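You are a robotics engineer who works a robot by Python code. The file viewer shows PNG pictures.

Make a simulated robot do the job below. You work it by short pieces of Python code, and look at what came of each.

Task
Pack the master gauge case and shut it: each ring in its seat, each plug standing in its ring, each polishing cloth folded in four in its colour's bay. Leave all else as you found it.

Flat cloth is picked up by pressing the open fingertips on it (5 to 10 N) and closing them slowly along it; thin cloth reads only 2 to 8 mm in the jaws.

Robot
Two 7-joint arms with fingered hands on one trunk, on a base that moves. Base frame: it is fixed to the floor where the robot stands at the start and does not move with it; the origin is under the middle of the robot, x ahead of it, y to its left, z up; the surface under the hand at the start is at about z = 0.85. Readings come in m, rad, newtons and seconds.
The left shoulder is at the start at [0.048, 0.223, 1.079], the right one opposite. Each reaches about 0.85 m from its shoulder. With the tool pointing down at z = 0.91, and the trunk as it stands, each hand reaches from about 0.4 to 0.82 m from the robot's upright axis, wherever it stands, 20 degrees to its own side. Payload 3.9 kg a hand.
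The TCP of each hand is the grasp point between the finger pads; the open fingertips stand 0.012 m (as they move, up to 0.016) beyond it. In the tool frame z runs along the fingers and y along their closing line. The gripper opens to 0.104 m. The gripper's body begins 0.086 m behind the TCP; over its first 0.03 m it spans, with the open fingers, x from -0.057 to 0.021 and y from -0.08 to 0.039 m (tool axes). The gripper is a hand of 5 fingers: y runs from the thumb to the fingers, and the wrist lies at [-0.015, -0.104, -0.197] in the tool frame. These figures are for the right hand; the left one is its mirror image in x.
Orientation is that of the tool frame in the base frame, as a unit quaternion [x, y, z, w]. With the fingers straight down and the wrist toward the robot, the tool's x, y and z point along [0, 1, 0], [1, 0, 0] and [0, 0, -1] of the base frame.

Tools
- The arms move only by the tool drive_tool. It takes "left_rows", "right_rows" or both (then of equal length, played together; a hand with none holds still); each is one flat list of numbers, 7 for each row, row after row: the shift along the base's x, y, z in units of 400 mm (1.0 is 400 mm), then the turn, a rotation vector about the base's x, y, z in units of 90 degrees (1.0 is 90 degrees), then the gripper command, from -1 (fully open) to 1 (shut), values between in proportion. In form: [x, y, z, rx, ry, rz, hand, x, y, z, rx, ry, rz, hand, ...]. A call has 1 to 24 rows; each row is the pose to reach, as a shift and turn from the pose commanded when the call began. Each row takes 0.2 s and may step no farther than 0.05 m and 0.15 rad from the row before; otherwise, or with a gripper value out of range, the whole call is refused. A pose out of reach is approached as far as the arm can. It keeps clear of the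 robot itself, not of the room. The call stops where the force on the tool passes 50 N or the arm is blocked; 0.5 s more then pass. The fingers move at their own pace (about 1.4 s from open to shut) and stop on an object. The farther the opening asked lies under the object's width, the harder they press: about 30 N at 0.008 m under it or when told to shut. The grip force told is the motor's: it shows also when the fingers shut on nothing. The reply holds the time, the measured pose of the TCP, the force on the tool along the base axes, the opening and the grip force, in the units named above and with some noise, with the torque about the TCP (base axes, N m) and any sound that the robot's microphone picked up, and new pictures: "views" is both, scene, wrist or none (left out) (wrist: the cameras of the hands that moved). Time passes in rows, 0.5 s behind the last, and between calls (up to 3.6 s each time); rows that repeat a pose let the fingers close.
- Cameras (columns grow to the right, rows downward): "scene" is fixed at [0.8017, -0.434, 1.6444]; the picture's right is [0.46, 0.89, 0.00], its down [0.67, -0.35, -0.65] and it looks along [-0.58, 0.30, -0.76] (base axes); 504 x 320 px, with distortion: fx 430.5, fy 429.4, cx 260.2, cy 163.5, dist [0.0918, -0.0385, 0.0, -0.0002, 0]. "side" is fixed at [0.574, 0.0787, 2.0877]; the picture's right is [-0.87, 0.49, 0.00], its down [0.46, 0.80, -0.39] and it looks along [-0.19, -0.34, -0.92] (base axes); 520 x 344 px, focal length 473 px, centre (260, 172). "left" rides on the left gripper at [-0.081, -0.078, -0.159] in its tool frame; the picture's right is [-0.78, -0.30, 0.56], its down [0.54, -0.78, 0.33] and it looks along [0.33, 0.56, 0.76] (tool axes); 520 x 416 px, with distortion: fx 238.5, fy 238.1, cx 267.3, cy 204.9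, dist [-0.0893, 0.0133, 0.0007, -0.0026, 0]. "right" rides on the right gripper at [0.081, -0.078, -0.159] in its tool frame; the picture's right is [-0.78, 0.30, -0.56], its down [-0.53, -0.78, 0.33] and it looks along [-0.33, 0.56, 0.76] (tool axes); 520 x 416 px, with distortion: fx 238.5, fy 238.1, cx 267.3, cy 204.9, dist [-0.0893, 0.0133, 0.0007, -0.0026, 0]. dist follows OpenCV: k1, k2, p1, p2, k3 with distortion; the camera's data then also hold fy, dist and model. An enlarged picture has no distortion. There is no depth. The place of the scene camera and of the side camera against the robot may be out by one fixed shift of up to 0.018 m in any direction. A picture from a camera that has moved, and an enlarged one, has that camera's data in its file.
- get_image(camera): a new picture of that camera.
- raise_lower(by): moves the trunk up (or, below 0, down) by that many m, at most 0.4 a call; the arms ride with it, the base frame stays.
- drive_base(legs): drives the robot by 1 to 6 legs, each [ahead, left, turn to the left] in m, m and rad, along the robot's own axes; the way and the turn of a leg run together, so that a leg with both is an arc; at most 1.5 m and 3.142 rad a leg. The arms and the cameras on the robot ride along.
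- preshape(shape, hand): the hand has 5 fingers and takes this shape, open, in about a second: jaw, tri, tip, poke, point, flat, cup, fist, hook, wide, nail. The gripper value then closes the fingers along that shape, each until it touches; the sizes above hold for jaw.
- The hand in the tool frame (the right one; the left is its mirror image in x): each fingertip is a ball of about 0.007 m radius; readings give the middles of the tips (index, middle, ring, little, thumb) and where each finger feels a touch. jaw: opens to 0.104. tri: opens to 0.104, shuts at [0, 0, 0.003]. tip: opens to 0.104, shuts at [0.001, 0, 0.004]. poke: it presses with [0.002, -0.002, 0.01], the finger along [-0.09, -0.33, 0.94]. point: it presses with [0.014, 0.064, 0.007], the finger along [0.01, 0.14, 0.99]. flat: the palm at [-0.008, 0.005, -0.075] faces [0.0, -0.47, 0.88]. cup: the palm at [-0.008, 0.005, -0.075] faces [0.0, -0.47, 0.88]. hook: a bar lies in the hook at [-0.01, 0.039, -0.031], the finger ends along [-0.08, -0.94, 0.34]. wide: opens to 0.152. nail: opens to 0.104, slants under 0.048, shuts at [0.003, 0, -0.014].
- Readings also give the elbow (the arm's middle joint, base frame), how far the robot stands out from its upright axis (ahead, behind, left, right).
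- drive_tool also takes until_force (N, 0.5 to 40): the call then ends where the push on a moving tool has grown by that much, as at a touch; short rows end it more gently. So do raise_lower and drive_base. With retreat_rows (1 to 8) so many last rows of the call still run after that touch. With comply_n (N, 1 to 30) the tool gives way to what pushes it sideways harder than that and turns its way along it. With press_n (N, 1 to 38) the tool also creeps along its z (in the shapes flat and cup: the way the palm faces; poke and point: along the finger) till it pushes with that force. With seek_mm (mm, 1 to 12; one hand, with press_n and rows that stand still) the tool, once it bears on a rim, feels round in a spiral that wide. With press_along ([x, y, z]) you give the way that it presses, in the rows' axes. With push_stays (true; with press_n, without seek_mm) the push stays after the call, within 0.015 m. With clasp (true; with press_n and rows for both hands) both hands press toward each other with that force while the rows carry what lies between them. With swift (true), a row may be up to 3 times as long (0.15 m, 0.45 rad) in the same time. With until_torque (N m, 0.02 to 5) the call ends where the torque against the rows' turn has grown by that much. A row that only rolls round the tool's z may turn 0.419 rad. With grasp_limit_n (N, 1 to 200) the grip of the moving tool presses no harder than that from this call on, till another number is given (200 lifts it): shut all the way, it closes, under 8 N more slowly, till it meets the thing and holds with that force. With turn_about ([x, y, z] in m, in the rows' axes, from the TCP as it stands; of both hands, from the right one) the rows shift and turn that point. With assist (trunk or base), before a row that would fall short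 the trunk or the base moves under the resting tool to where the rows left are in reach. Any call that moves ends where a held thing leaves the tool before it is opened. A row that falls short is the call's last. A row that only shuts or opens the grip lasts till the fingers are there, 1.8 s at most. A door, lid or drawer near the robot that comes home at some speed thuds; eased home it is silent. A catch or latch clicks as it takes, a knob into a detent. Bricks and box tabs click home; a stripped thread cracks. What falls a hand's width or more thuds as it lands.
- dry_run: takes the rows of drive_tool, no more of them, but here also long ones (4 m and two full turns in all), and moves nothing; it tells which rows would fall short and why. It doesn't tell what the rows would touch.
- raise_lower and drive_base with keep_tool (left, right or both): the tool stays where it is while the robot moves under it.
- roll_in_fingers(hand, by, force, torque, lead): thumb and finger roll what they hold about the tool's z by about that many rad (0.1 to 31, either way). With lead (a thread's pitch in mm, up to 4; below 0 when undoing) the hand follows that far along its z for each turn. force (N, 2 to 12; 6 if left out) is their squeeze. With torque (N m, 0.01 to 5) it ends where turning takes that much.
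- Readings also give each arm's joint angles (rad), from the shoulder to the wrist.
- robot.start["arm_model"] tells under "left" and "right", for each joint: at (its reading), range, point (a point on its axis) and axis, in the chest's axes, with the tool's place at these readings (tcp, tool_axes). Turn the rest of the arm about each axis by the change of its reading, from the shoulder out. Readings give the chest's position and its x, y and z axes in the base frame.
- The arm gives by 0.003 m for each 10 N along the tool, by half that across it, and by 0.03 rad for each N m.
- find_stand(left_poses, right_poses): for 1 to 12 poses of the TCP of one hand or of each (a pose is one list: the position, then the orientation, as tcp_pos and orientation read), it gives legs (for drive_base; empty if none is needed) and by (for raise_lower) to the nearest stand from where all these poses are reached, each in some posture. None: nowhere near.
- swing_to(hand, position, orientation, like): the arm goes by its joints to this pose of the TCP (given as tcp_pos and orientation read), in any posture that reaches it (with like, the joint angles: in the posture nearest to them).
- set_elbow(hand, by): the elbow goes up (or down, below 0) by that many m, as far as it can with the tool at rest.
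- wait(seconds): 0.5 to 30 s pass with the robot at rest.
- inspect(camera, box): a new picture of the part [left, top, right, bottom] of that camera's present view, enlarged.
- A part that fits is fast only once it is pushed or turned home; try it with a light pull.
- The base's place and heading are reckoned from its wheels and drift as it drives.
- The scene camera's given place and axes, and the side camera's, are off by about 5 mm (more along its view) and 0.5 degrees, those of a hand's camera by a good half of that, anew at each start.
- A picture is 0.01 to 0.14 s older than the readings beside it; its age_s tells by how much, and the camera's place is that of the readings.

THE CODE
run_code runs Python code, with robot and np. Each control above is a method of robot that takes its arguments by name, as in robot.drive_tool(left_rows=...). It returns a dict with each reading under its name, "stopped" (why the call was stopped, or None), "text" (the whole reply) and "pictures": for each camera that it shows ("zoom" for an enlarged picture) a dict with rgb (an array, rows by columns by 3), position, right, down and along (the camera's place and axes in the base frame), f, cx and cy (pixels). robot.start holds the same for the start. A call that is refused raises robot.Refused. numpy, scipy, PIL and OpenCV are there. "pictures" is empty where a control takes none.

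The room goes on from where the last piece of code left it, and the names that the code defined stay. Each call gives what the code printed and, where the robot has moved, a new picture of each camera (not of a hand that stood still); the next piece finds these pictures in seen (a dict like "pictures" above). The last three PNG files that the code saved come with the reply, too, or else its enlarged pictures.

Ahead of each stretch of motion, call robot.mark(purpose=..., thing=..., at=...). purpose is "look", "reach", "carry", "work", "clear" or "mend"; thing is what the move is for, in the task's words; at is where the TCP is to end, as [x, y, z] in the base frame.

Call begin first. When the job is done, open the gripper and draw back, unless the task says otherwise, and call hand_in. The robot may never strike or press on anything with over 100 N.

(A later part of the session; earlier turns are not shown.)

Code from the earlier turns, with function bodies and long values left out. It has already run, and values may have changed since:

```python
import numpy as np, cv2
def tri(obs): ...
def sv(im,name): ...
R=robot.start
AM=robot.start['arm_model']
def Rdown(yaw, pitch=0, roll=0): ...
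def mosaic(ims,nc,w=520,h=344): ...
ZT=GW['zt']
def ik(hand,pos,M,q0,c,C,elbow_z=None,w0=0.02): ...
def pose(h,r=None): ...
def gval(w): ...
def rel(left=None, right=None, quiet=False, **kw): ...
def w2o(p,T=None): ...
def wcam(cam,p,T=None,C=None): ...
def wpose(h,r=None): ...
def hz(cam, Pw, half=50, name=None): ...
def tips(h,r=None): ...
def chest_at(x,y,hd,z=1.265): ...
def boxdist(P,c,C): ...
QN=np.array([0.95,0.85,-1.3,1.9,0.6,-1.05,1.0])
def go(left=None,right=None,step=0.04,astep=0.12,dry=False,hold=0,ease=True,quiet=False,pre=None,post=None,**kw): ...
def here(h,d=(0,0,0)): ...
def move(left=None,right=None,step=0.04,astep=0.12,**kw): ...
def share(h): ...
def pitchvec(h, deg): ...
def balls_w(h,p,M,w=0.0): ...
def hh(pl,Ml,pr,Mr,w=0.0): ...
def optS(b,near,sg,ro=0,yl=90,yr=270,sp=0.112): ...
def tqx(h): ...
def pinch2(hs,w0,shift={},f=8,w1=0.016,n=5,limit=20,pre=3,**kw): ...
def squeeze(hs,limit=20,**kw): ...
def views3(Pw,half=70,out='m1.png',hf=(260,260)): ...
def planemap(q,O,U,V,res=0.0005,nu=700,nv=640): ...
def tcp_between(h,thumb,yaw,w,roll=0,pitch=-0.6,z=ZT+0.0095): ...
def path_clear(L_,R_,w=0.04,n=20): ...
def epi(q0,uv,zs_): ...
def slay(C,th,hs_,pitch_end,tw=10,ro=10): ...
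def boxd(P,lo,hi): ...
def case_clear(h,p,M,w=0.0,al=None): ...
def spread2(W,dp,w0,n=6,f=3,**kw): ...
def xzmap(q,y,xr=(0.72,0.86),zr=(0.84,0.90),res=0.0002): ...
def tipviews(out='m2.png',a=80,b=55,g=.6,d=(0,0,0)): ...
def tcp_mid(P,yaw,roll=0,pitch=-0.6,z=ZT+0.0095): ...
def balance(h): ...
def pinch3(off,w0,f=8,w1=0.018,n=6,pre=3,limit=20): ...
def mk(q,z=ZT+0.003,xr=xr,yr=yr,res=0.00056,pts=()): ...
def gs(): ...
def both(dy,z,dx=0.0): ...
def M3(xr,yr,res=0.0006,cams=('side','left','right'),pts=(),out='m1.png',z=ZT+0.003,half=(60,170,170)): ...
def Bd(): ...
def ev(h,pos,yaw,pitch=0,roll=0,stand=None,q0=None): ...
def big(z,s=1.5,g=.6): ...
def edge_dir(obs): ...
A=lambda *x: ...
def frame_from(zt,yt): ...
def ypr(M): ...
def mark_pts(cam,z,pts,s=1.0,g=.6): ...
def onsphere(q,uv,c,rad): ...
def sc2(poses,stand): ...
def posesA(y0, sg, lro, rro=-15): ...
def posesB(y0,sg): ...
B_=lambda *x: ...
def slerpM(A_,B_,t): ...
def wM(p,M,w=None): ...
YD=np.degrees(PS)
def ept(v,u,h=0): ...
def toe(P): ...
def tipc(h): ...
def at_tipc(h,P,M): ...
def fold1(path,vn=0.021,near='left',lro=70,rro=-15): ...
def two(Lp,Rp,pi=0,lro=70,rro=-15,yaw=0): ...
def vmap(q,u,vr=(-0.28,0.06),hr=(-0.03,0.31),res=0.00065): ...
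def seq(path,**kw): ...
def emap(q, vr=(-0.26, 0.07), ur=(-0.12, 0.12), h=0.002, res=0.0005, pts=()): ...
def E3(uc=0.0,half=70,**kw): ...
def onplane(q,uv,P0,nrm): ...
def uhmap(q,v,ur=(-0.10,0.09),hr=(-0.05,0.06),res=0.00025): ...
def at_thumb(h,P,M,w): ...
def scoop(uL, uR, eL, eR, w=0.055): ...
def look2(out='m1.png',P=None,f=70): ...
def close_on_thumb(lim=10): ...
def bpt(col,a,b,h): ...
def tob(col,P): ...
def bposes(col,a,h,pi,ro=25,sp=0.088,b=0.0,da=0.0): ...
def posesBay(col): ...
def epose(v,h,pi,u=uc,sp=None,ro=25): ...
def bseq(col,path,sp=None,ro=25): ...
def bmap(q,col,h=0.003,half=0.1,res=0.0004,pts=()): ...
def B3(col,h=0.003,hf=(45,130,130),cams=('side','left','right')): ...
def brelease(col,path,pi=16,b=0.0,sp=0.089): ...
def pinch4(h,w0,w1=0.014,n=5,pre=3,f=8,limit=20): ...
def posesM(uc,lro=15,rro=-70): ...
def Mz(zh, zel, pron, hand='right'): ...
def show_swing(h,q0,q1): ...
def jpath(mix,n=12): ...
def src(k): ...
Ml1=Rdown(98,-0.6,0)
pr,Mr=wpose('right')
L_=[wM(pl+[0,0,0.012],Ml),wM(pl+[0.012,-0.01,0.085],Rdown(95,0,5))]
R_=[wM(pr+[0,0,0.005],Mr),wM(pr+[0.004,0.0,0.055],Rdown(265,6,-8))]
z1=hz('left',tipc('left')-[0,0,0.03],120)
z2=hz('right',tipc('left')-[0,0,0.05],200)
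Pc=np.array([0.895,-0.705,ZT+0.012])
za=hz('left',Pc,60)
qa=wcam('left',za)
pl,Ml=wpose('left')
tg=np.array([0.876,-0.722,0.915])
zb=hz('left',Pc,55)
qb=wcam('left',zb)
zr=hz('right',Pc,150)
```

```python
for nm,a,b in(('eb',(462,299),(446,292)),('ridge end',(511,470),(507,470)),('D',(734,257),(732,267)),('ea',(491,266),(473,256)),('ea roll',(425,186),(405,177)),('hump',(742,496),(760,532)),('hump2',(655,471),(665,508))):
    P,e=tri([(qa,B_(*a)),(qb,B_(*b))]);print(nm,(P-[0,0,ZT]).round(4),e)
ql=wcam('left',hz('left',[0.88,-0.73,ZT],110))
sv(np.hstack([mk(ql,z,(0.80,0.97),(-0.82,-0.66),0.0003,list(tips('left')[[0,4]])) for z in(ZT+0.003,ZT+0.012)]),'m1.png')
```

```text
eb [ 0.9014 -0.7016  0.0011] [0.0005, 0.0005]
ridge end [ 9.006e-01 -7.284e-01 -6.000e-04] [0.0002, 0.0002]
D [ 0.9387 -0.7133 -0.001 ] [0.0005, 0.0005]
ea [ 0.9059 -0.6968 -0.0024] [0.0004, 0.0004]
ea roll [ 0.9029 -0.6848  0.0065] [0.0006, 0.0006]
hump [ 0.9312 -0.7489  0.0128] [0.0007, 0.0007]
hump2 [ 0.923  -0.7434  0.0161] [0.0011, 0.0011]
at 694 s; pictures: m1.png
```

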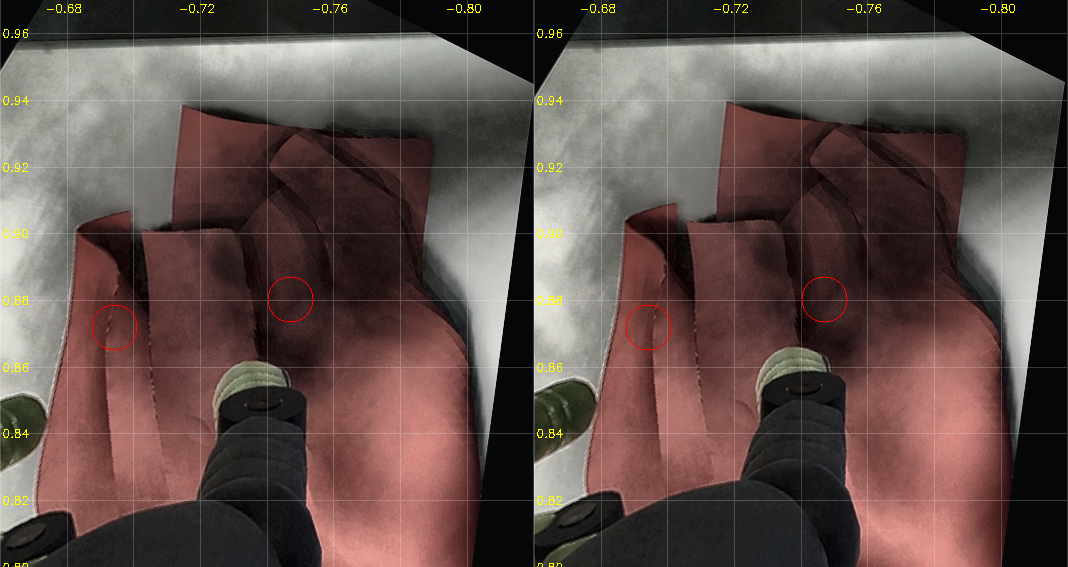

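```python
def loads(h):
    p,M=pose(h);tq=np.array(R[h+'_torque'])@M;F=np.array(R[h+'_contact_force'])@M;T=np.array(R[h+'_fingertips'])[[0,4]]
    a=(T[0,1]-T[1,1])/2;N=-F[2];d=-(tq[0]+0.0105*F[1]+N*T[:,1].mean())/a
    return N,d,a
def pinch5(h,w0,f=9,stages=(0.032,0.021,0.011),ff=(0.3,0.6,1.2),limit=20,c=0.00017):
    T=tips(h)[[0,4]];dp=np.degrees((T[1,2]-T[0,2])/np.linalg.norm(T[0]-T[1]))
    rel(**{h:[(0,0,0,gval(w0),pitchvec(h,np.clip(dp,-3,3)*0.8))]*4},press_n=f,grasp_limit_n=limit,quiet=True,press_along=[0,0,-1]);wc=w0;pics=[]
    for w1,f_ in zip(stages,ff):
        N,d,a=loads(h);dth=np.clip(np.degrees(c*np.clip(d,-N,N)/(2*a)),-2.5,2.5);print('w',R[h+'_gripper_width'],'N %.1f d %.1f a %.4f dth %.2f'%(N,d,a,dth),tips(h)[[0,4],2].round(4));pics.append(hz(h,tipc(h),60))
        rel(**{h:[(0,0,0,gval(wc),pitchvec(h,dth))]+[(0,0,0,gval(wc+(w1-wc)*(k+1)/3),pitchvec(h,dth+f_*(k+1)/3)) for k in range(3)]},press_n=f,quiet=True,press_along=[0,0,-1]);wc=w1
    N,d,a=loads(h);print('w',R[h+'_gripper_width'],'N %.1f d %.1f a %.4f'%(N,d,a),tips(h)[[0,4],2].round(4));pics.append(hz(h,tipc(h),60))
    sv(mosaic([big(z,1.2,.55) for z in pics],2,w=624,h=500),'m1.png')
Ml1=Rdown(84,0.4,0);tg=tcp_mid([0.8835,-0.746],84,0,0.4,z=ZT+0.0115);print(hh(tg,Ml1,*wpose('right'),0.045))
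robot.mark(purpose='mend',thing='red polishing cloth',at=w2o(tg).tolist())
r=move([wM(tg+[0,0,0.025],Ml1,0.045),wM(tg,Ml1,0.045)],step=0.018,quiet=True);gs();print(tips('left')[[0,4]].round(4))
pinch5('left',0.045)
```

```text
0.06015344548867323
left [ 0.8849 -0.7458  0.8659] w 0.0427 g 0.1 tips d [0.0001 0.0585 0.0003] F [-0.9, 0.9, -0.2]
right [ 0.7214 -0.7621  0.9108] w 0.0 g 5.0 tips d [0.003  0.0149 0.0008] F [0.7, -0.4, 0.0]
[[ 0.8881 -0.7174  0.8625]
 [ 0.882  -0.7756  0.8622]]
w 0.0451 N 9.9 d -3.2 a 0.0292 dth -0.53 [0.8599 0.8602]
w 0.0189 N 7.8 d -3.7 a 0.0092 dth -1.96 [0.8576 0.8597]
w 0.0195 N 11.4 d 7.1 a 0.0170 dth 2.05 [0.8579 0.8601]
w 0.0122 N 6.9 d 1.6 a 0.0079 [0.8595 0.8606]
at 702 s; pictures: scene, left, side, m1.png
```

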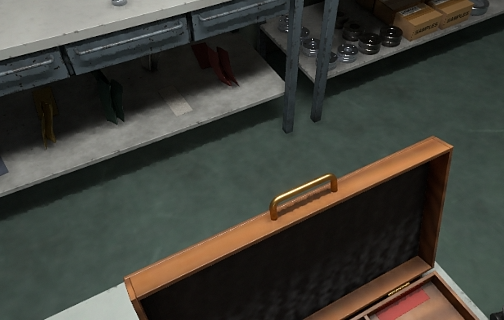

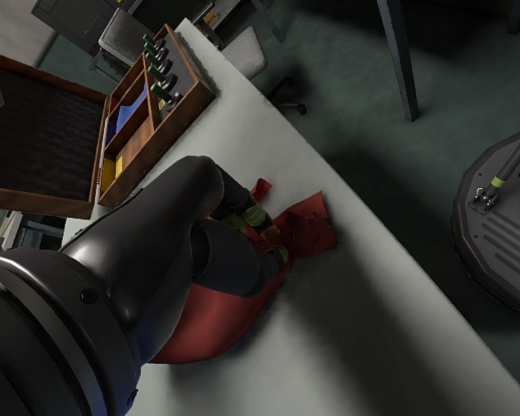

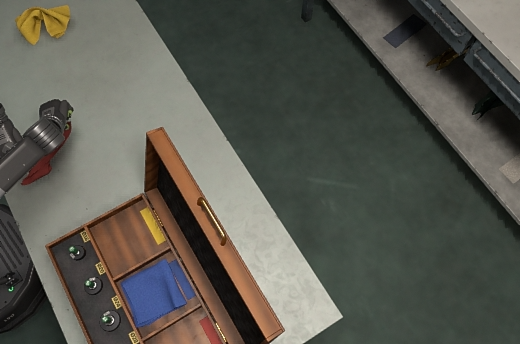

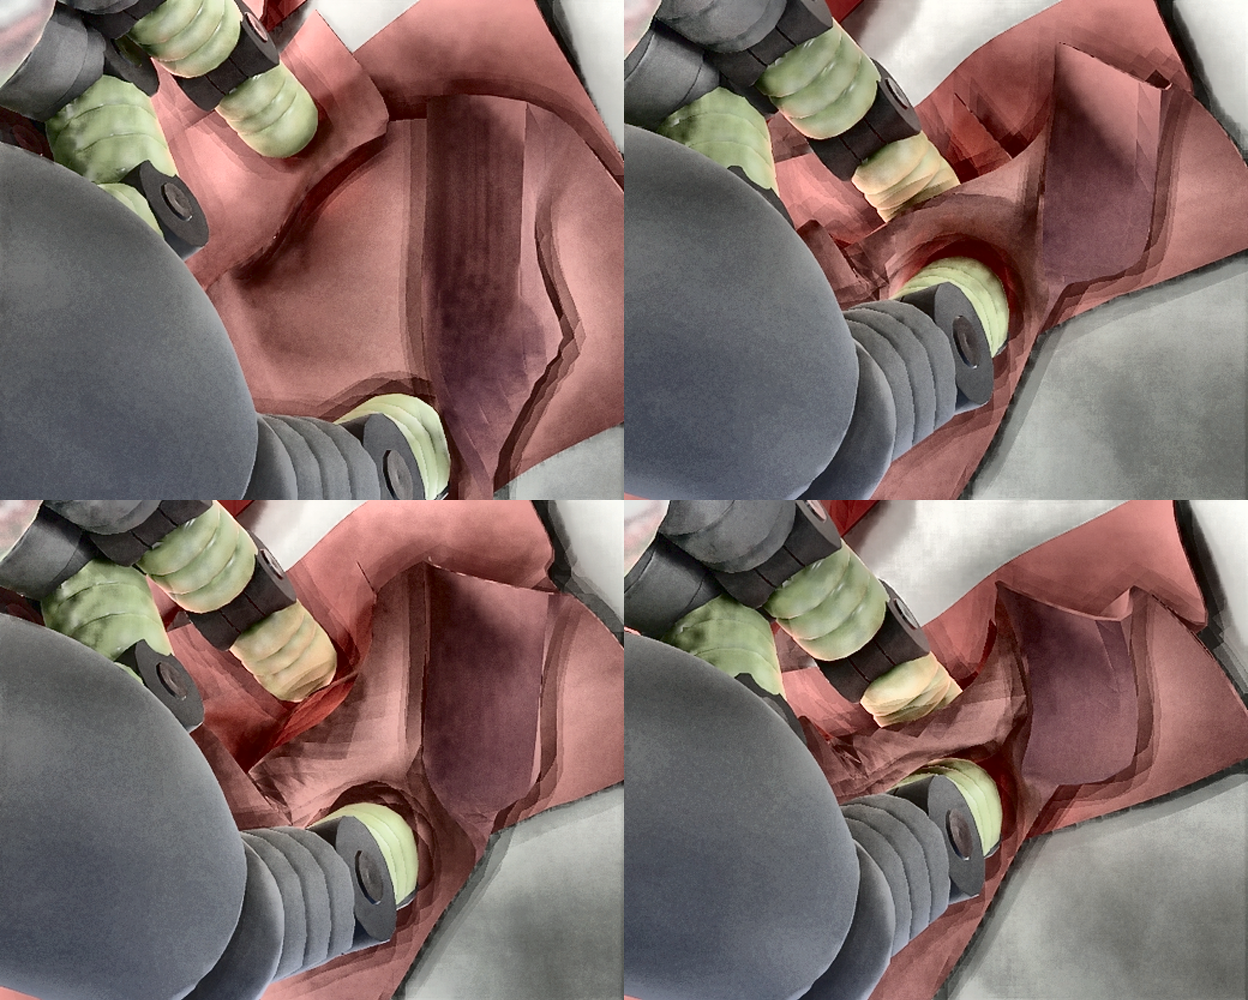

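```python
robot.mark(purpose='work',thing='red polishing cloth',at=w2o(here('left',(0,0,0.05))).tolist())
r=rel(left=[(0,0,0,1.0)],press_n=4,grasp_limit_n=12,quiet=True,press_along=[0,0,-1]);gs();share('left')
z1=hz('left',tipc('left'),60)
pl,Ml=wpose('left')
r=move([wM(pl+[0,0,0.01],Ml),wM(pl+[0.008,-0.006,0.05],Ml)],step=0.009,quiet=True);gs()
z2=hz('left',tipc('left')-[0,0,0.02],100)
sv(np.hstack([big(z1,1.4,.55),big(z2,1.4,.55)]),'m1.png')
```

```text
left [ 0.8845 -0.7441  0.861 ] w 0.0092 g 11.3 tips d [-0.0019  0.0167  0.0017] F [-0.2, -0.2, 5.3]
right [ 0.7226 -0.7626  0.9115] w 0.0 g 4.6 tips d [0.003  0.0149 0.0008] F [0.5, 0.1, -0.5]
left F tool [ 0.2 -0.1 -5.3] torque tool [-0.004  0.041  0.001] tips z [0.8583 0.8595] [-0.0011, 0.0074, 0.0029] [0.0008, -0.0093, 0.0012] None
left [ 0.8924 -0.7528  0.9105] w 0.0084 g 11.7 tips d [-0.0015  0.0165  0.0018] F [-0.5, -0.4, -0.6]
right [ 0.7224 -0.7627  0.9114] w 0.0 g 5.5 tips d [0.003  0.0149 0.0008] F [0.1, -0.8, 0.1]
at 704 s; pictures: scene, left, side, m1.png
```

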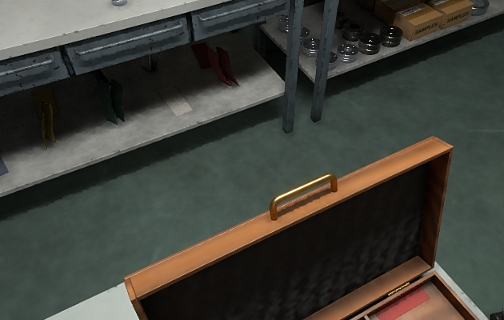

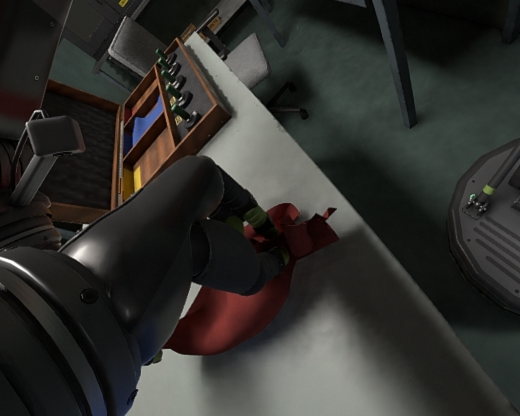

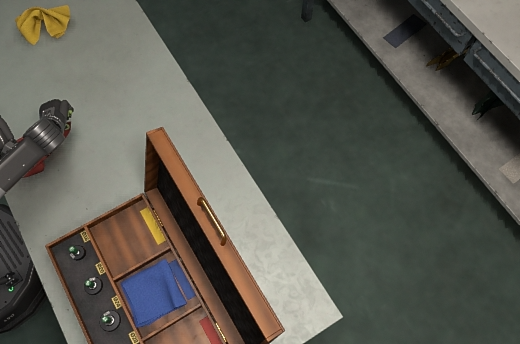

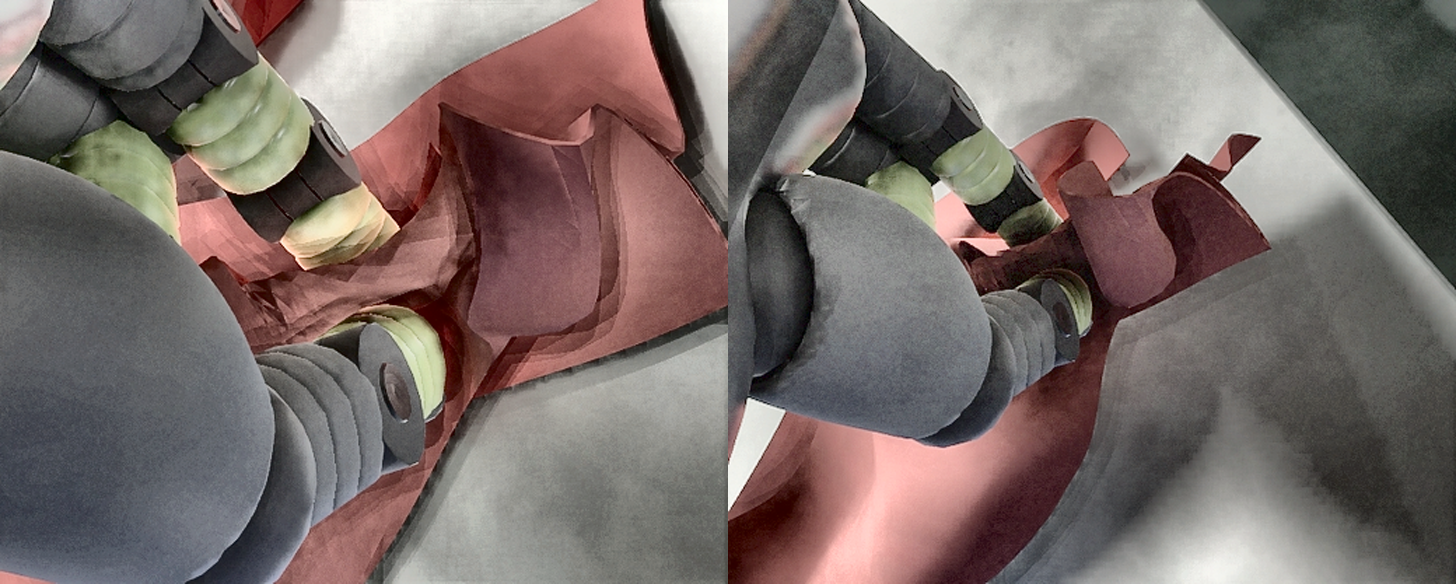

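```python
def best(h,pos,M,stand,seeds):
    c,C=chest_at(*stand);out=None
    for q0 in seeds:
        q,e,a,pts=ik(h,np.array(pos,float),M,q0,c,C);lo,hi=np.array(AM[h]['range']).T
        t=np.linspace(0,1,10)[:,None];arm=np.vstack([(pts[1]+(pts[3]-pts[1])*t)[4:],pts[3]+(pts[5]-pts[3])*t])
        d=dict(q=q,err=e+0.1*a,lim=np.minimum(q-lo,hi-q).min(),self=boxdist(arm,c,C),pts=pts,ext=np.linalg.norm(pts[5]-pts[1]))
        if out is None or (d['lim']-100*d['err'])>(out['lim']-100*out['err']):out=d
    return out
print(np.array(AM['left']['range']).round(2).T,QN)
def chain(h,poses,stand,q0):
    rows=[];q=q0
    for p,M in poses:
        d=best(h,p,M,stand,[q]);q=d['q'];rows.append(d)
    return rows
def segd(a,b):
    t=np.linspace(0,1,12)[:,None];A=np.vstack([a[1]+(a[3]-a[1])*t,a[3]+(a[5]-a[3])*t]);B=np.vstack([b[1]+(b[3]-b[1])*t,b[3]+(b[5]-b[3])*t]);return np.linalg.norm(A[:,None]-B[None],axis=2).min()
fold=[(0,0,0.268,0),(0.011,-0.128,0.12,0),(0.02,-0.064,0.076,20),(0.024,-0.034,0.021,40)]
for sg in(1,-1):   # +1: lay toward -y, return toward +y (wrists lead, low)
  for hdg,dy in((215,0.15),(225,0.25),(205,0.1),(235,0.33)):
    for lro in(-45,):
        stand=(1.32,-0.9+dy,hdg);PL=[];PR=[]
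        for v,u,h_,pi in fold:
            u=sg*(u+0.07);PL.append((ept(v,u,h_),Rdown(270+YD,sg*pi,lro)));PR.append((ept(v-0.217,u,h_),Rdown(270+YD,sg*pi,0)))
        a=chain('left',PL,stand,QN);b=chain('right',PR,stand,QN)
        print(sg,stand,lro,'L',[(round(d['err'],3),round(d['lim'],2),round(d['self'],2)) for d in a],'R',[(round(d['err'],3),round(d['lim'],2),round(d['self'],2)) for d in b],'arms',round(min(segd(x['pts'],y['pts']) for x,y in zip(a,b)),2))
```

```text
[[-1.15 -0.4  -2.57  0.03 -2.86 -2.01 -3.  ]
 [ 2.97  2.57  2.57  2.51  2.86  2.01  3.  ]] [ 0.95  0.85 -1.3   1.9   0.6  -1.05  1.  ]
1 (1.32, -0.75, 215) -45 L [(np.float64(0.044), np.float64(0.0), np.float64(0.1)), (np.float64(0.0), np.float64(0.0), np.float64(0.12)), (np.float64(0.0), np.float64(0.0), np.float64(0.06)), (np.float64(0.0), np.float64(0.0), np.float64(0.03))] R [(np.float64(0.0), np.float64(0.59), np.float64(0.18)), (np.float64(0.0), np.float64(0.88), np.float64(0.15)), (np.float64(0.0), np.float64(1.09), np.float64(0.17)), (np.float64(0.0), np.float64(0.84), np.float64(0.15))] arms 0.2
1 (1.32, -0.65, 225) -45 L [(np.float64(0.0), np.float64(0.0), np.float64(0.11)), (np.float64(0.0), np.float64(0.0), np.float64(0.14)), (np.float64(0.0), np.float64(0.0), np.float64(0.1)), (np.float64(0.0), np.float64(0.0), np.float64(0.07))] R [(np.float64(0.0), np.float64(0.65), np.float64(0.19)), (np.float64(0.0), np.float64(0.93), np.float64(0.15)), (np.float64(0.0), np.float64(1.11), np.float64(0.17)), (np.float64(0.0), np.float64(0.89), np.float64(0.15))] arms 0.22
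1 (1.32, -0.8, 205) -45 L [(np.float64(0.071), np.float64(0.0), np.float64(0.1)), (np.float64(0.032), np.float64(0.0), np.float64(0.13)), (np.float64(0.072), np.float64(0.0), np.float64(0.1)), (np.float64(0.0), np.float64(0.0), np.float64(0.02))] R [(np.float64(0.0), np.float64(0.52), np.float64(0.17)), (np.float64(0.0), np.float64(0.82), np.float64(0.14)), (np.float64(0.0), np.float64(1.01), np.float64(0.15)), (np.float64(0.0), np.float64(0.87), np.float64(0.14))] arms 0.2
1 (1.32, -0.5700000000000001, 235) -45 L [(np.float64(0.0), np.float64(0.06), np.float64(0.08)), (np.float64(0.0), np.float64(0.61), np.float64(0.11)), (np.float64(0.0), np.float64(0.52), np.float64(0.09)), (np.float64(0.0), np.float64(0.41), np.float64(0.07))] R [(np.float64(0.0), np.float64(0.69), np.float64(0.19)), (np.float64(0.0), np.float64(0.95), np.float64(0.16)), (np.float64(0.0), np.float64(1.15), np.float64(0.18)), (np.float64(0.0), np.float64(0.91), np.float64(0.15))] arms 0.27
-1 (1.32, -0.75, 215) -45 L [(np.float64(0.0), np.float64(0.0), np.float64(0.03)), (np.float64(0.0), np.float64(0.16), np.float64(0.02)), (np.float64(0.0), np.float64(0.34), np.float64(0.06)), (np.float64(0.0), np.float64(0.44), np.float64(0.08))] R [(np.float64(0.0), np.float64(0.63), np.float64(0.16)), (np.float64(0.0), np.float64(0.88), np.float64(0.18)), (np.float64(0.0), np.float64(0.67), np.float64(0.15)), (np.float64(0.0), np.float64(0.48), np.float64(0.11))] arms 0.23
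-1 (1.32, -0.65, 225) -45 L [(np.float64(0.0), np.float64(0.06), np.float64(0.11)), (np.float64(0.0), np.float64(0.12), np.float64(0.08)), (np.float64(0.0), np.float64(0.45), np.float64(0.11)), (np.float64(0.0), np.float64(0.63), np.float64(0.12))] R [(np.float64(0.0), np.float64(0.68), np.float64(0.15)), (np.float64(0.0), np.float64(0.94), np.float64(0.18)), (np.float64(0.0), np.float64(0.7), np.float64(0.15)), (np.float64(0.016), np.float64(0.1), np.float64(0.1))] arms 0.28
-1 (1.32, -0.8, 205) -45 L [(np.float64(0.0), np.float64(0.0), np.float64(0.01)), (np.float64(0.0), np.float64(0.07), np.float64(0.01)), (np.float64(0.0), np.float64(0.26), np.float64(0.04)), (np.float64(0.0), np.float64(0.38), np.float64(0.07))] R [(np.float64(0.0), np.float64(0.6), np.float64(0.14)), (np.float64(0.0), np.float64(0.78), np.float64(0.17)), (np.float64(0.0), np.float64(0.63), np.float64(0.14)), (np.float64(0.0), np.float64(0.35), np.float64(0.1))] arms 0.2
-1 (1.32, -0.5700000000000001, 235) -45 L [(np.float64(0.0), np.float64(0.36), np.float64(0.12)), (np.float64(0.0), np.float64(0.37), np.float64(0.09)), (np.float64(0.0), np.float64(0.62), np.float64(0.11)), (np.float64(0.0), np.float64(0.67), np.float64(0.11))] R [(np.float64(0.0), np.float64(0.71), np.float64(0.16)), (np.float64(0.0), np.float64(0.98), np.float64(0.18)), (np.float64(0.0), np.float64(0.73), np.float64(0.15)), (np.float64(0.033), np.float64(0.09), np.float64(0.11))] arms 0.3
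at 704 s; pictures: none, as the robot has not moved
```

```python
Q=M3((0.68,0.99),(-0.88,-0.60),res=0.0006,pts=list(tips('right')[[0,4]])+list(tips('left')[[0,4]]),z=ZT+0.01,half=(60,200,260))
views3([0.83,-0.73,ZT+0.02],half=50,out='m2.png',hf=(170,260))
```

```text
at 704 s; pictures: m1.png, m2.png
```

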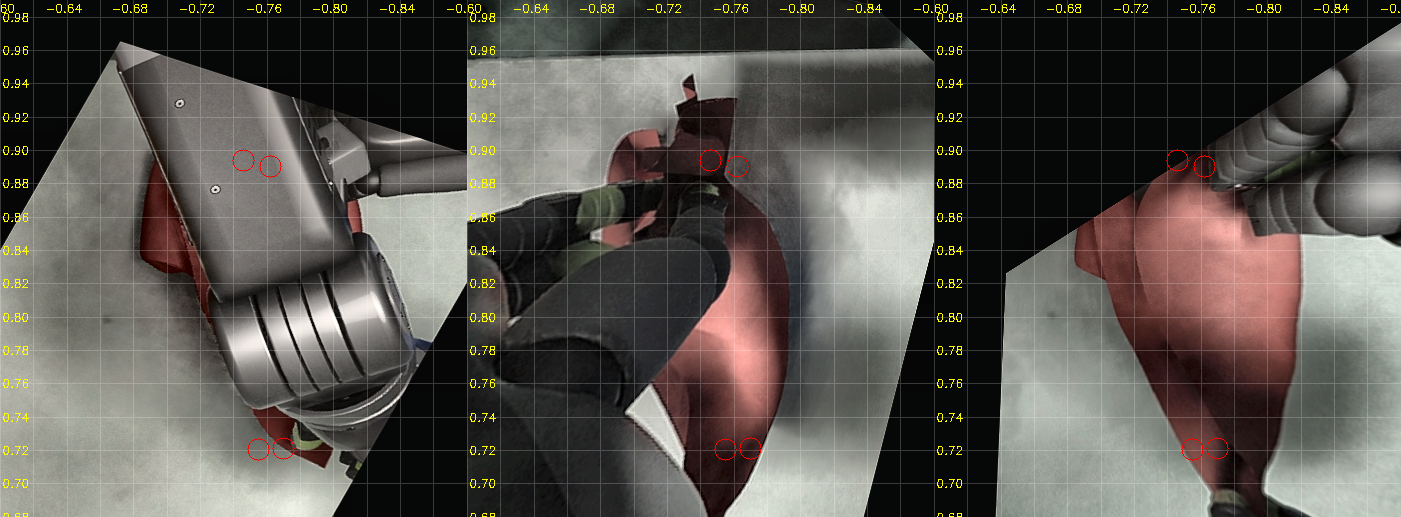

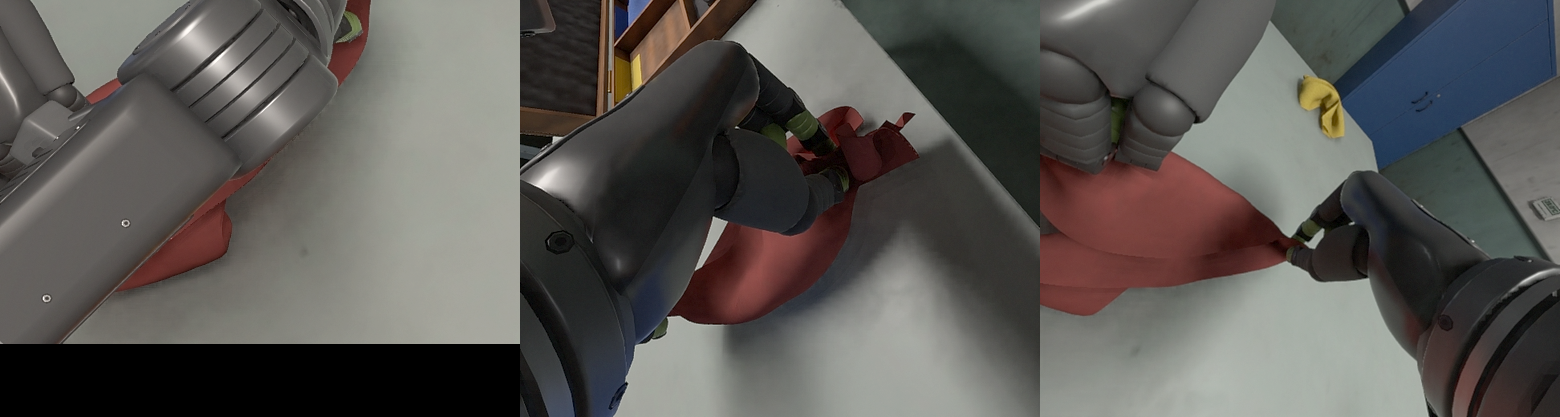

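```python
print(ypr(wpose('left')[1]),ypr(wpose('right')[1]),tipc('left'),tipc('right'))
qR=np.array(R['right_joint angles']);qL=np.array(R['left_joint angles'])
for (yr_,pr_,rr_) in((265,25,0),(280,20,0),(265,15,0),(290,15,0),(290,25,0)):
    Mr1=Rdown(yr_,pr_,rr_);a=at_tipc('right',[0.842,-0.699,ZT+0.012],Mr1)
    print((yr_,pr_,rr_),[ (P,o,round(hh(at_tipc('left',P,Rdown(*o)),Rdown(*o),a,Mr1,0.004),3)) for P,o in(([0.897,-0.768,ZT+0.05],(95,20,0)),([0.897,-0.768,ZT+0.05],(105,30,0)),([0.905,-0.775,ZT+0.04],(110,25,10)))],case_clear('right',a,Mr1))
    ev('right',a,yr_,pr_,rr_,q0=qR)
```

```text
(np.float64(83.9), np.float64(1.5), np.float64(0.0)) (np.float64(262.6), np.float64(9.9), np.float64(-8.3)) [ 0.89226473 -0.75377906  0.90837334] [ 0.72092835 -0.76217213  0.90705747]
(265, 25, 0) [([0.897, -0.768, 0.8997189232732491], (95, 20, 0), np.float64(0.039)), ([0.897, -0.768, 0.8997189232732491], (105, 30, 0), np.float64(0.041)), ([0.905, -0.775, 0.8897189232732491], (110, 25, 10), np.float64(0.049))] (np.float64(0.082), np.float64(0.082), np.float64(0.21))
right [ 0.843 -0.698  0.866] 265 25 0 | [ 0.79  0.86 -1.15  1.2   2.4  -0.92 -1.66] err 0.0 ext 0.543 self 0.177 lim 0.46 [ 1.1  -0.41  1.11]
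(280, 20, 0) [([0.897, -0.768, 0.8997189232732491], (95, 20, 0), np.float64(0.034)), ([0.897, -0.768, 0.8997189232732491], (105, 30, 0), np.float64(0.036)), ([0.905, -0.775, 0.8897189232732491], (110, 25, 10), np.float64(0.044))] (np.float64(0.103), np.float64(0.106), np.float64(0.177))
right [ 0.843 -0.698  0.866] 280 20 0 | [ 0.94  0.74 -1.25  1.    2.32 -1.19 -1.74] err 0.0 ext 0.572 self 0.168 lim 0.55 [ 1.07 -0.44  1.12]
(265, 15, 0) [([0.897, -0.768, 0.8997189232732491], (95, 20, 0), np.float64(0.031)), ([0.897, -0.768, 0.8997189232732491], (105, 30, 0), np.float64(0.037)), ([0.905, -0.775, 0.8897189232732491], (110, 25, 10), np.float64(0.044))] (np.float64(0.12), np.float64(0.121), np.float64(0.221))
right [ 0.843 -0.699  0.866] 265 15 0 | [ 0.93  0.88 -1.32  1.29  2.23 -0.84 -1.44] err 0.0 ext 0.528 self 0.18 lim 0.63 [ 1.09 -0.41  1.14]
(290, 15, 0) [([0.897, -0.768, 0.8997189232732491], (95, 20, 0), np.float64(0.029)), ([0.897, -0.768, 0.8997189232732491], (105, 30, 0), np.float64(0.031)), ([0.905, -0.775, 0.8897189232732491], (110, 25, 10), np.float64(0.038))] (np.float64(0.119), np.float64(0.128), np.float64(0.168))
right [ 0.843 -0.699  0.866] 290 15 0 | [ 1.03  0.67 -1.32  0.91  2.24 -1.33 -1.8 ] err 0.0 ext 0.584 self 0.163 lim 0.62 [ 1.05 -0.47  1.13]
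(290, 25, 0) [([0.897, -0.768, 0.8997189232732491], (95, 20, 0), np.float64(0.037)), ([0.897, -0.768, 0.8997189232732491], (105, 30, 0), np.float64(0.039)), ([0.905, -0.775, 0.8897189232732491], (110, 25, 10), np.float64(0.047))] (np.float64(0.086), np.float64(0.095), np.float64(0.143))
right [ 0.843 -0.698  0.866] 290 25 0 | [ 0.98  0.59 -1.22  0.68  2.33 -1.49 -1.95] err 0.0001 ext 0.607 self 0.155 lim 0.52 [ 1.04 -0.49  1.12]
at 704 s; pictures: none, as the robot has not moved
```

```python
Mr1=Rdown(265,12,0);Ml1=Rdown(98,22,0)
R_=[wM(at_tipc('right',[0.765,-0.712,ZT+0.075],Rdown(264,11,-4)),Rdown(264,11,-4)),wM(at_tipc('right',[0.815,-0.692,ZT+0.062],Mr1),Mr1),wM(at_tipc('right',[0.838,-0.698,ZT+0.04],Mr1),Mr1)]
L_=[wM(at_tipc('left',[0.895,-0.762,ZT+0.056],Rdown(94,16,0)),Rdown(94,16,0)),wM(at_tipc('left',[0.897,-0.767,ZT+0.052],Ml1),Ml1)]
print(path_clear(L_,R_,0.004,n=30))
if path_clear(L_,R_,0.004,n=30)>0.012:
    robot.mark(purpose='mend',thing='red polishing cloth',at=R_[-1][0].tolist())
    r=move(L_,R_,step=0.018,astep=0.07,quiet=True);gs()
    Q=M3((0.70,0.99),(-0.86,-0.60),res=0.00055,pts=list(tips('right')[[0,4]])+list(tips('left')[[0,4]]),z=ZT+0.01,half=(60,200,200))
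    views3([0.85,-0.72,ZT+0.02],half=50,out='m2.png',hf=(140,140))
```

```text
0.023228257307259494
left [ 0.8963 -0.7653  0.9028] w 0.0083 g 11.8 tips d [-0.0018  0.0163  0.0001] F [-0.5, 0.3, 0.6]
right [ 0.8386 -0.6974  0.8939] w 0.0 g 4.6 tips d [0.003  0.0149 0.0008] F [0.4, 0.4, -0.7]
at 707 s; pictures: scene, right, left, side, m1.png, m2.png
```

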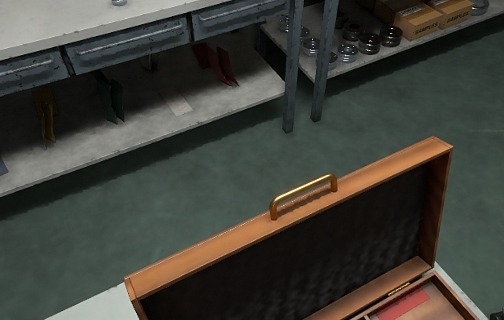

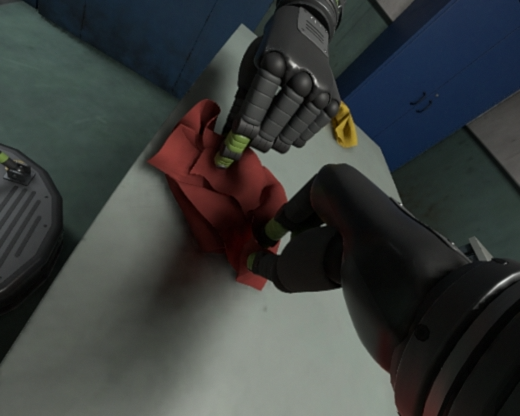

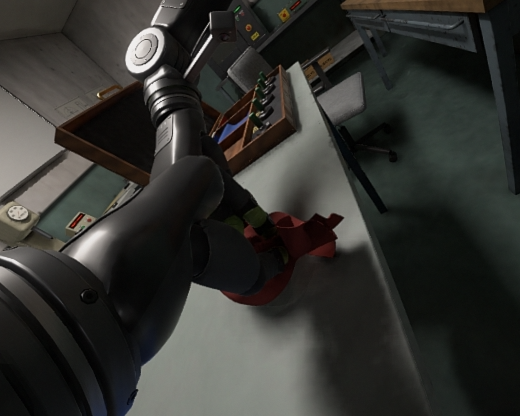

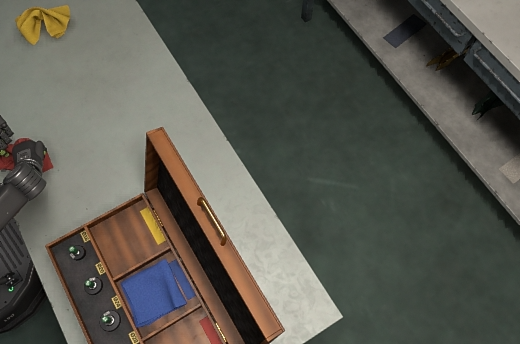

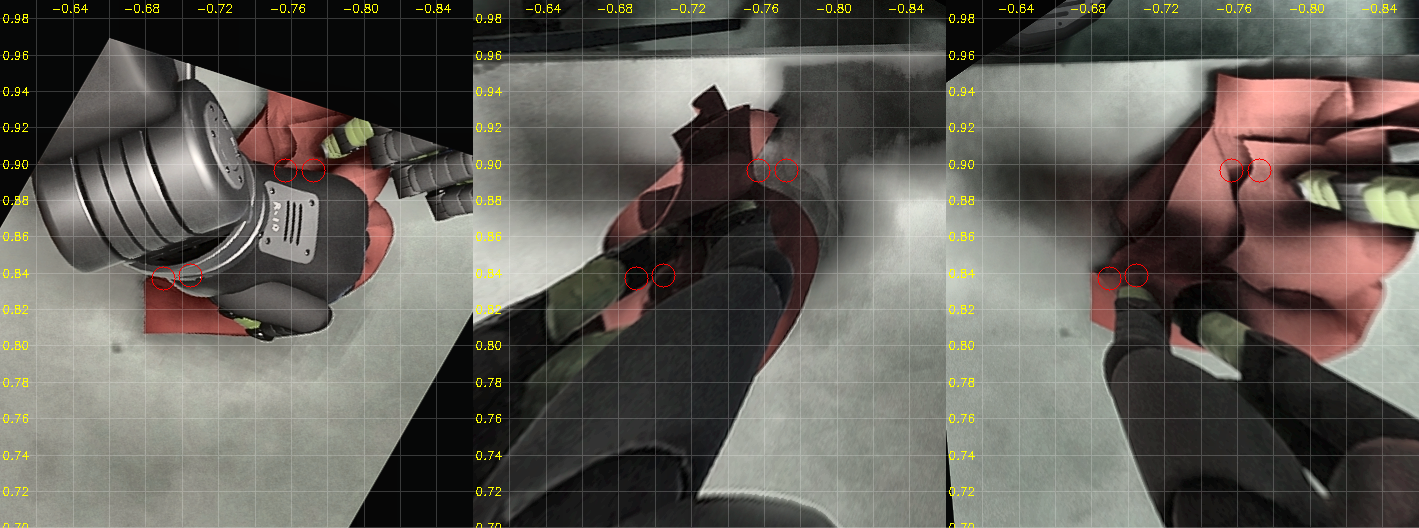

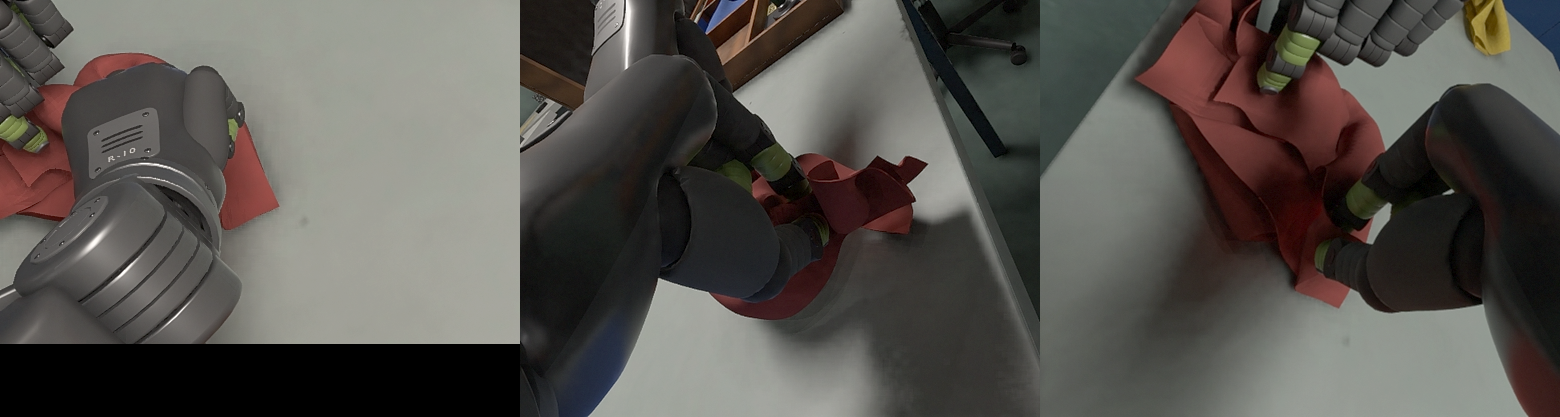

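```python
z1=hz('right',[0.87,-0.735,ZT+0.03],105);z2=hz('right',tipc('right'),50);z3=hz('side',[0.85,-0.73,ZT+0.02],30)
sv(big(z1,2.4,.5),'m1.png');sv(np.hstack([big(z2,1.4,.5),cv2.resize(big(z3,1.4,.6),(728,582))[:big(z2,1.4,.5).shape[0]]]),'m2.png')
```

```text
Traceback (most recent call last):
  File "code299", line 2, in <module>
    sv(big(z1,2.4,.5),'m1.png');sv(np.hstack([big(z2,1.4,.5),cv2.resize(big(z3,1.4,.6),(728,582))[:big(z2,1.4,.5).shape[0]]]),'m2.png')
                                   ~~~~~~~~~^^^^^^^^^^^^^^^^^^^^^^^^^^^^^^^^^^^^^^^^^^^^^^^^^^^^^^^^^^^^^^^^^^^^^^^^^^^^^^^^^
ValueError: all the input array dimensions except for the concatenation axis must match exactly, but along dimension 0, the array at index 0 has size 584 and the array at index 1 has size 582
at 707 s; pictures: m1.png
```

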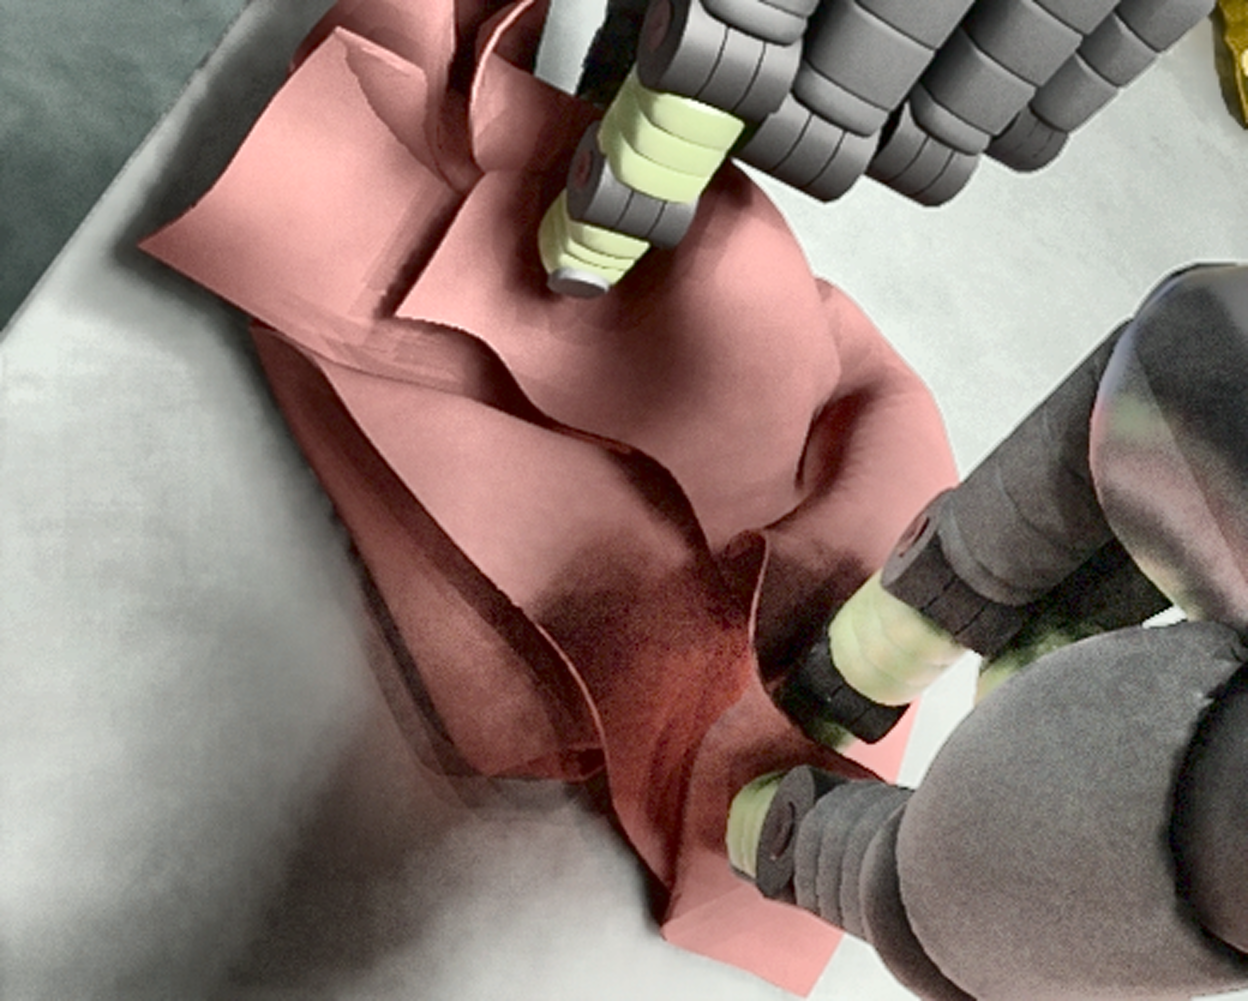

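```python
Mr1=Rdown(265,5,0);tg=at_tipc('right',[0.826,-0.701,ZT+0.0135],Mr1)
print(hh(*wpose('left'),tg,Mr1,0.004))
robot.mark(purpose='mend',thing='red polishing cloth',at=w2o(tg).tolist())
r=move(right=[wM(tg+[0.002,0,0.012],Mr1),wM(tg,Mr1)],step=0.011,quiet=True)
r=rel(right=[(0,0,0)]*4,press_n=9,press_along=[0,0,-1],push_stays=True,quiet=True);gs();share('right')
z1=hz('right',[0.88,-0.745,ZT+0.035],105)
pl,Ml=wpose('left')
robot.mark(purpose='mend',thing='red polishing cloth',at=w2o(pl+[0.022,-0.024,0.012]).tolist())
r=go([wM(pl+[0.022,-0.024,0.012],Ml)],step=0.0045,ease=False,quiet=True,grasp_limit_n=3,pre={'left':1.0});gs()
z2=hz('right',[0.88,-0.745,ZT+0.035],105)
sv(np.hstack([big(z1,1.5,.5),big(z2,1.5,.5)]),'m1.png')
```

```text
0.023896018413181716
left [ 0.8971 -0.7657  0.9037] w 0.0082 g 12.2 tips d [-0.0018  0.0163  0.0001] F [0.2, -0.7, -0.1]
right [ 0.8246 -0.7021  0.8631] w 0.0 g 5.2 tips d [0.003  0.0149 0.0008] F [2.3, 0.7, 10.8]
right F tool [  2.1  -0.1 -10.9] torque tool [0.074 0.019 0.011] tips z [0.8588 0.8584] [0.0006, 0.0064, 0.0048] [-0.0024, -0.0085, 0.004] [None, None, None, None, [0.0014, -0.0117, 0.0134]]
left [ 0.919  -0.7897  0.9148] w 0.007 g 3.1 tips d [-0.0008  0.0165  0.0019] F [0.0, -0.6, -0.5]
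right [ 0.8245 -0.7023  0.8632] w 0.0 g 5.0 tips d [0.003  0.0149 0.0008] F [1.3, 0.7, 9.3]
at 712 s; pictures: scene, right, left, side, m1.png
```

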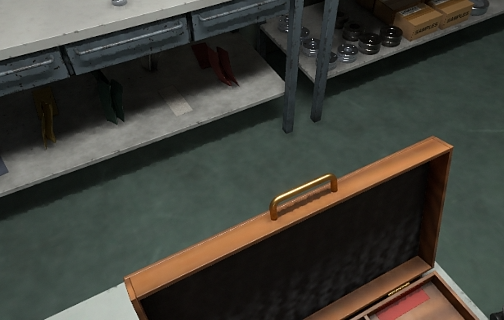

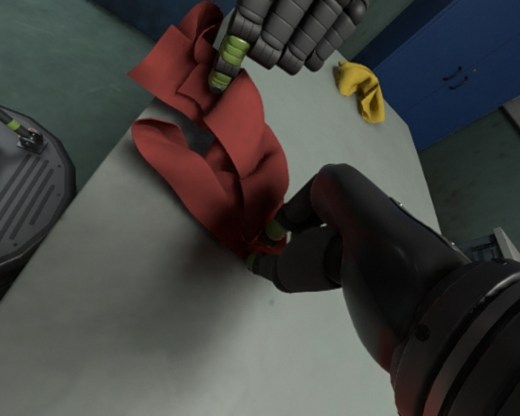

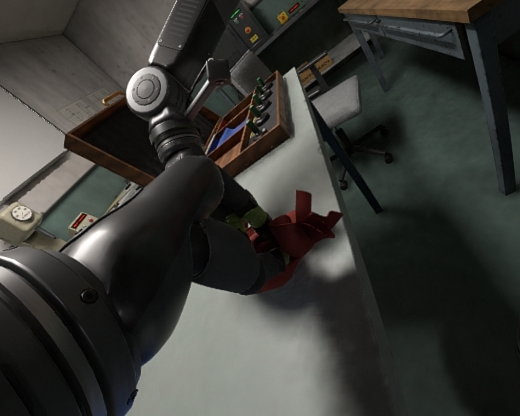

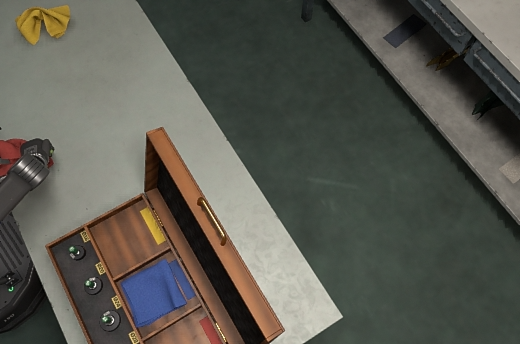

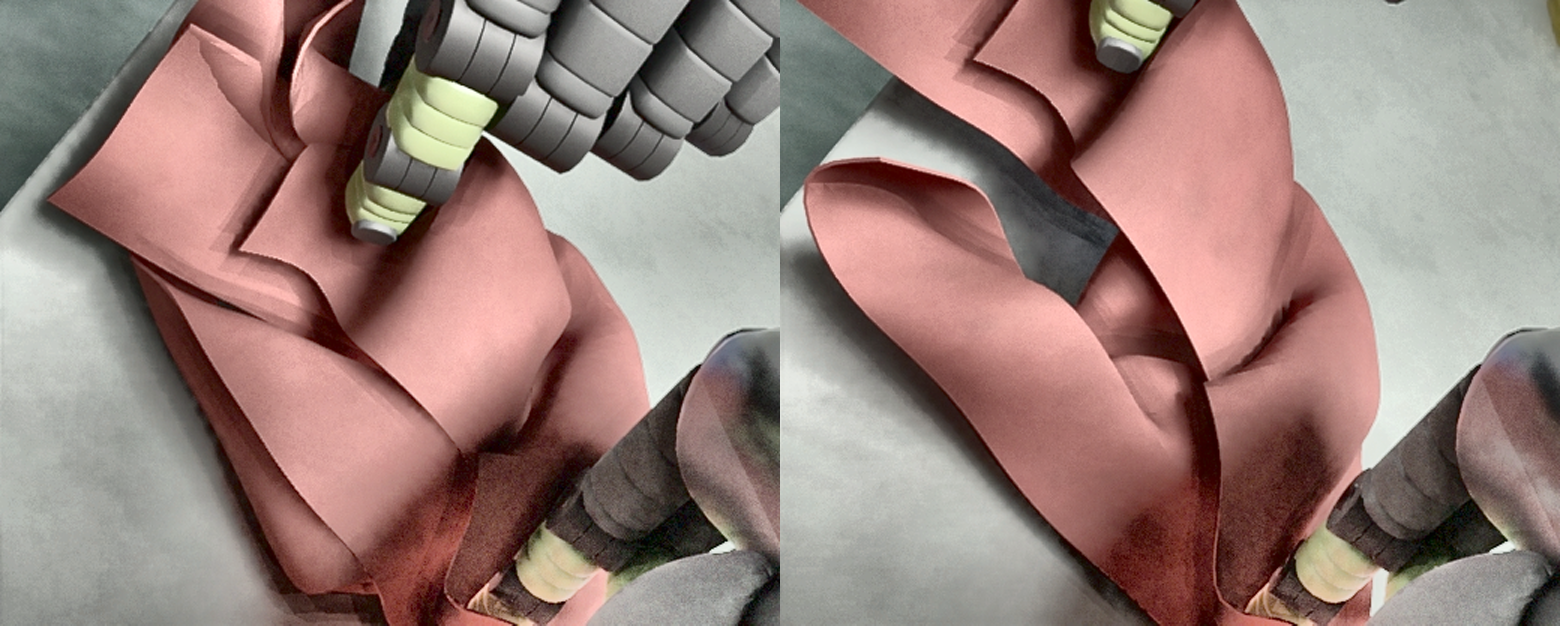

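```python
z1=hz('right',[0.875,-0.75,ZT+0.03],150);z2=hz('right',tipc('right'),55);z3=hz('side',[0.85,-0.74,ZT+0.02],32);z4=hz('left',tipc('left'),110)
sv(big(z1,2.4,.5),'m1.png');sv(mosaic([big(z2,1.2,.5),big(z3,1.2,.6),big(z4,1.2,.5)],3,h=420),'m2.png')
```

```text
at 712 s; pictures: m1.png, m2.png
```

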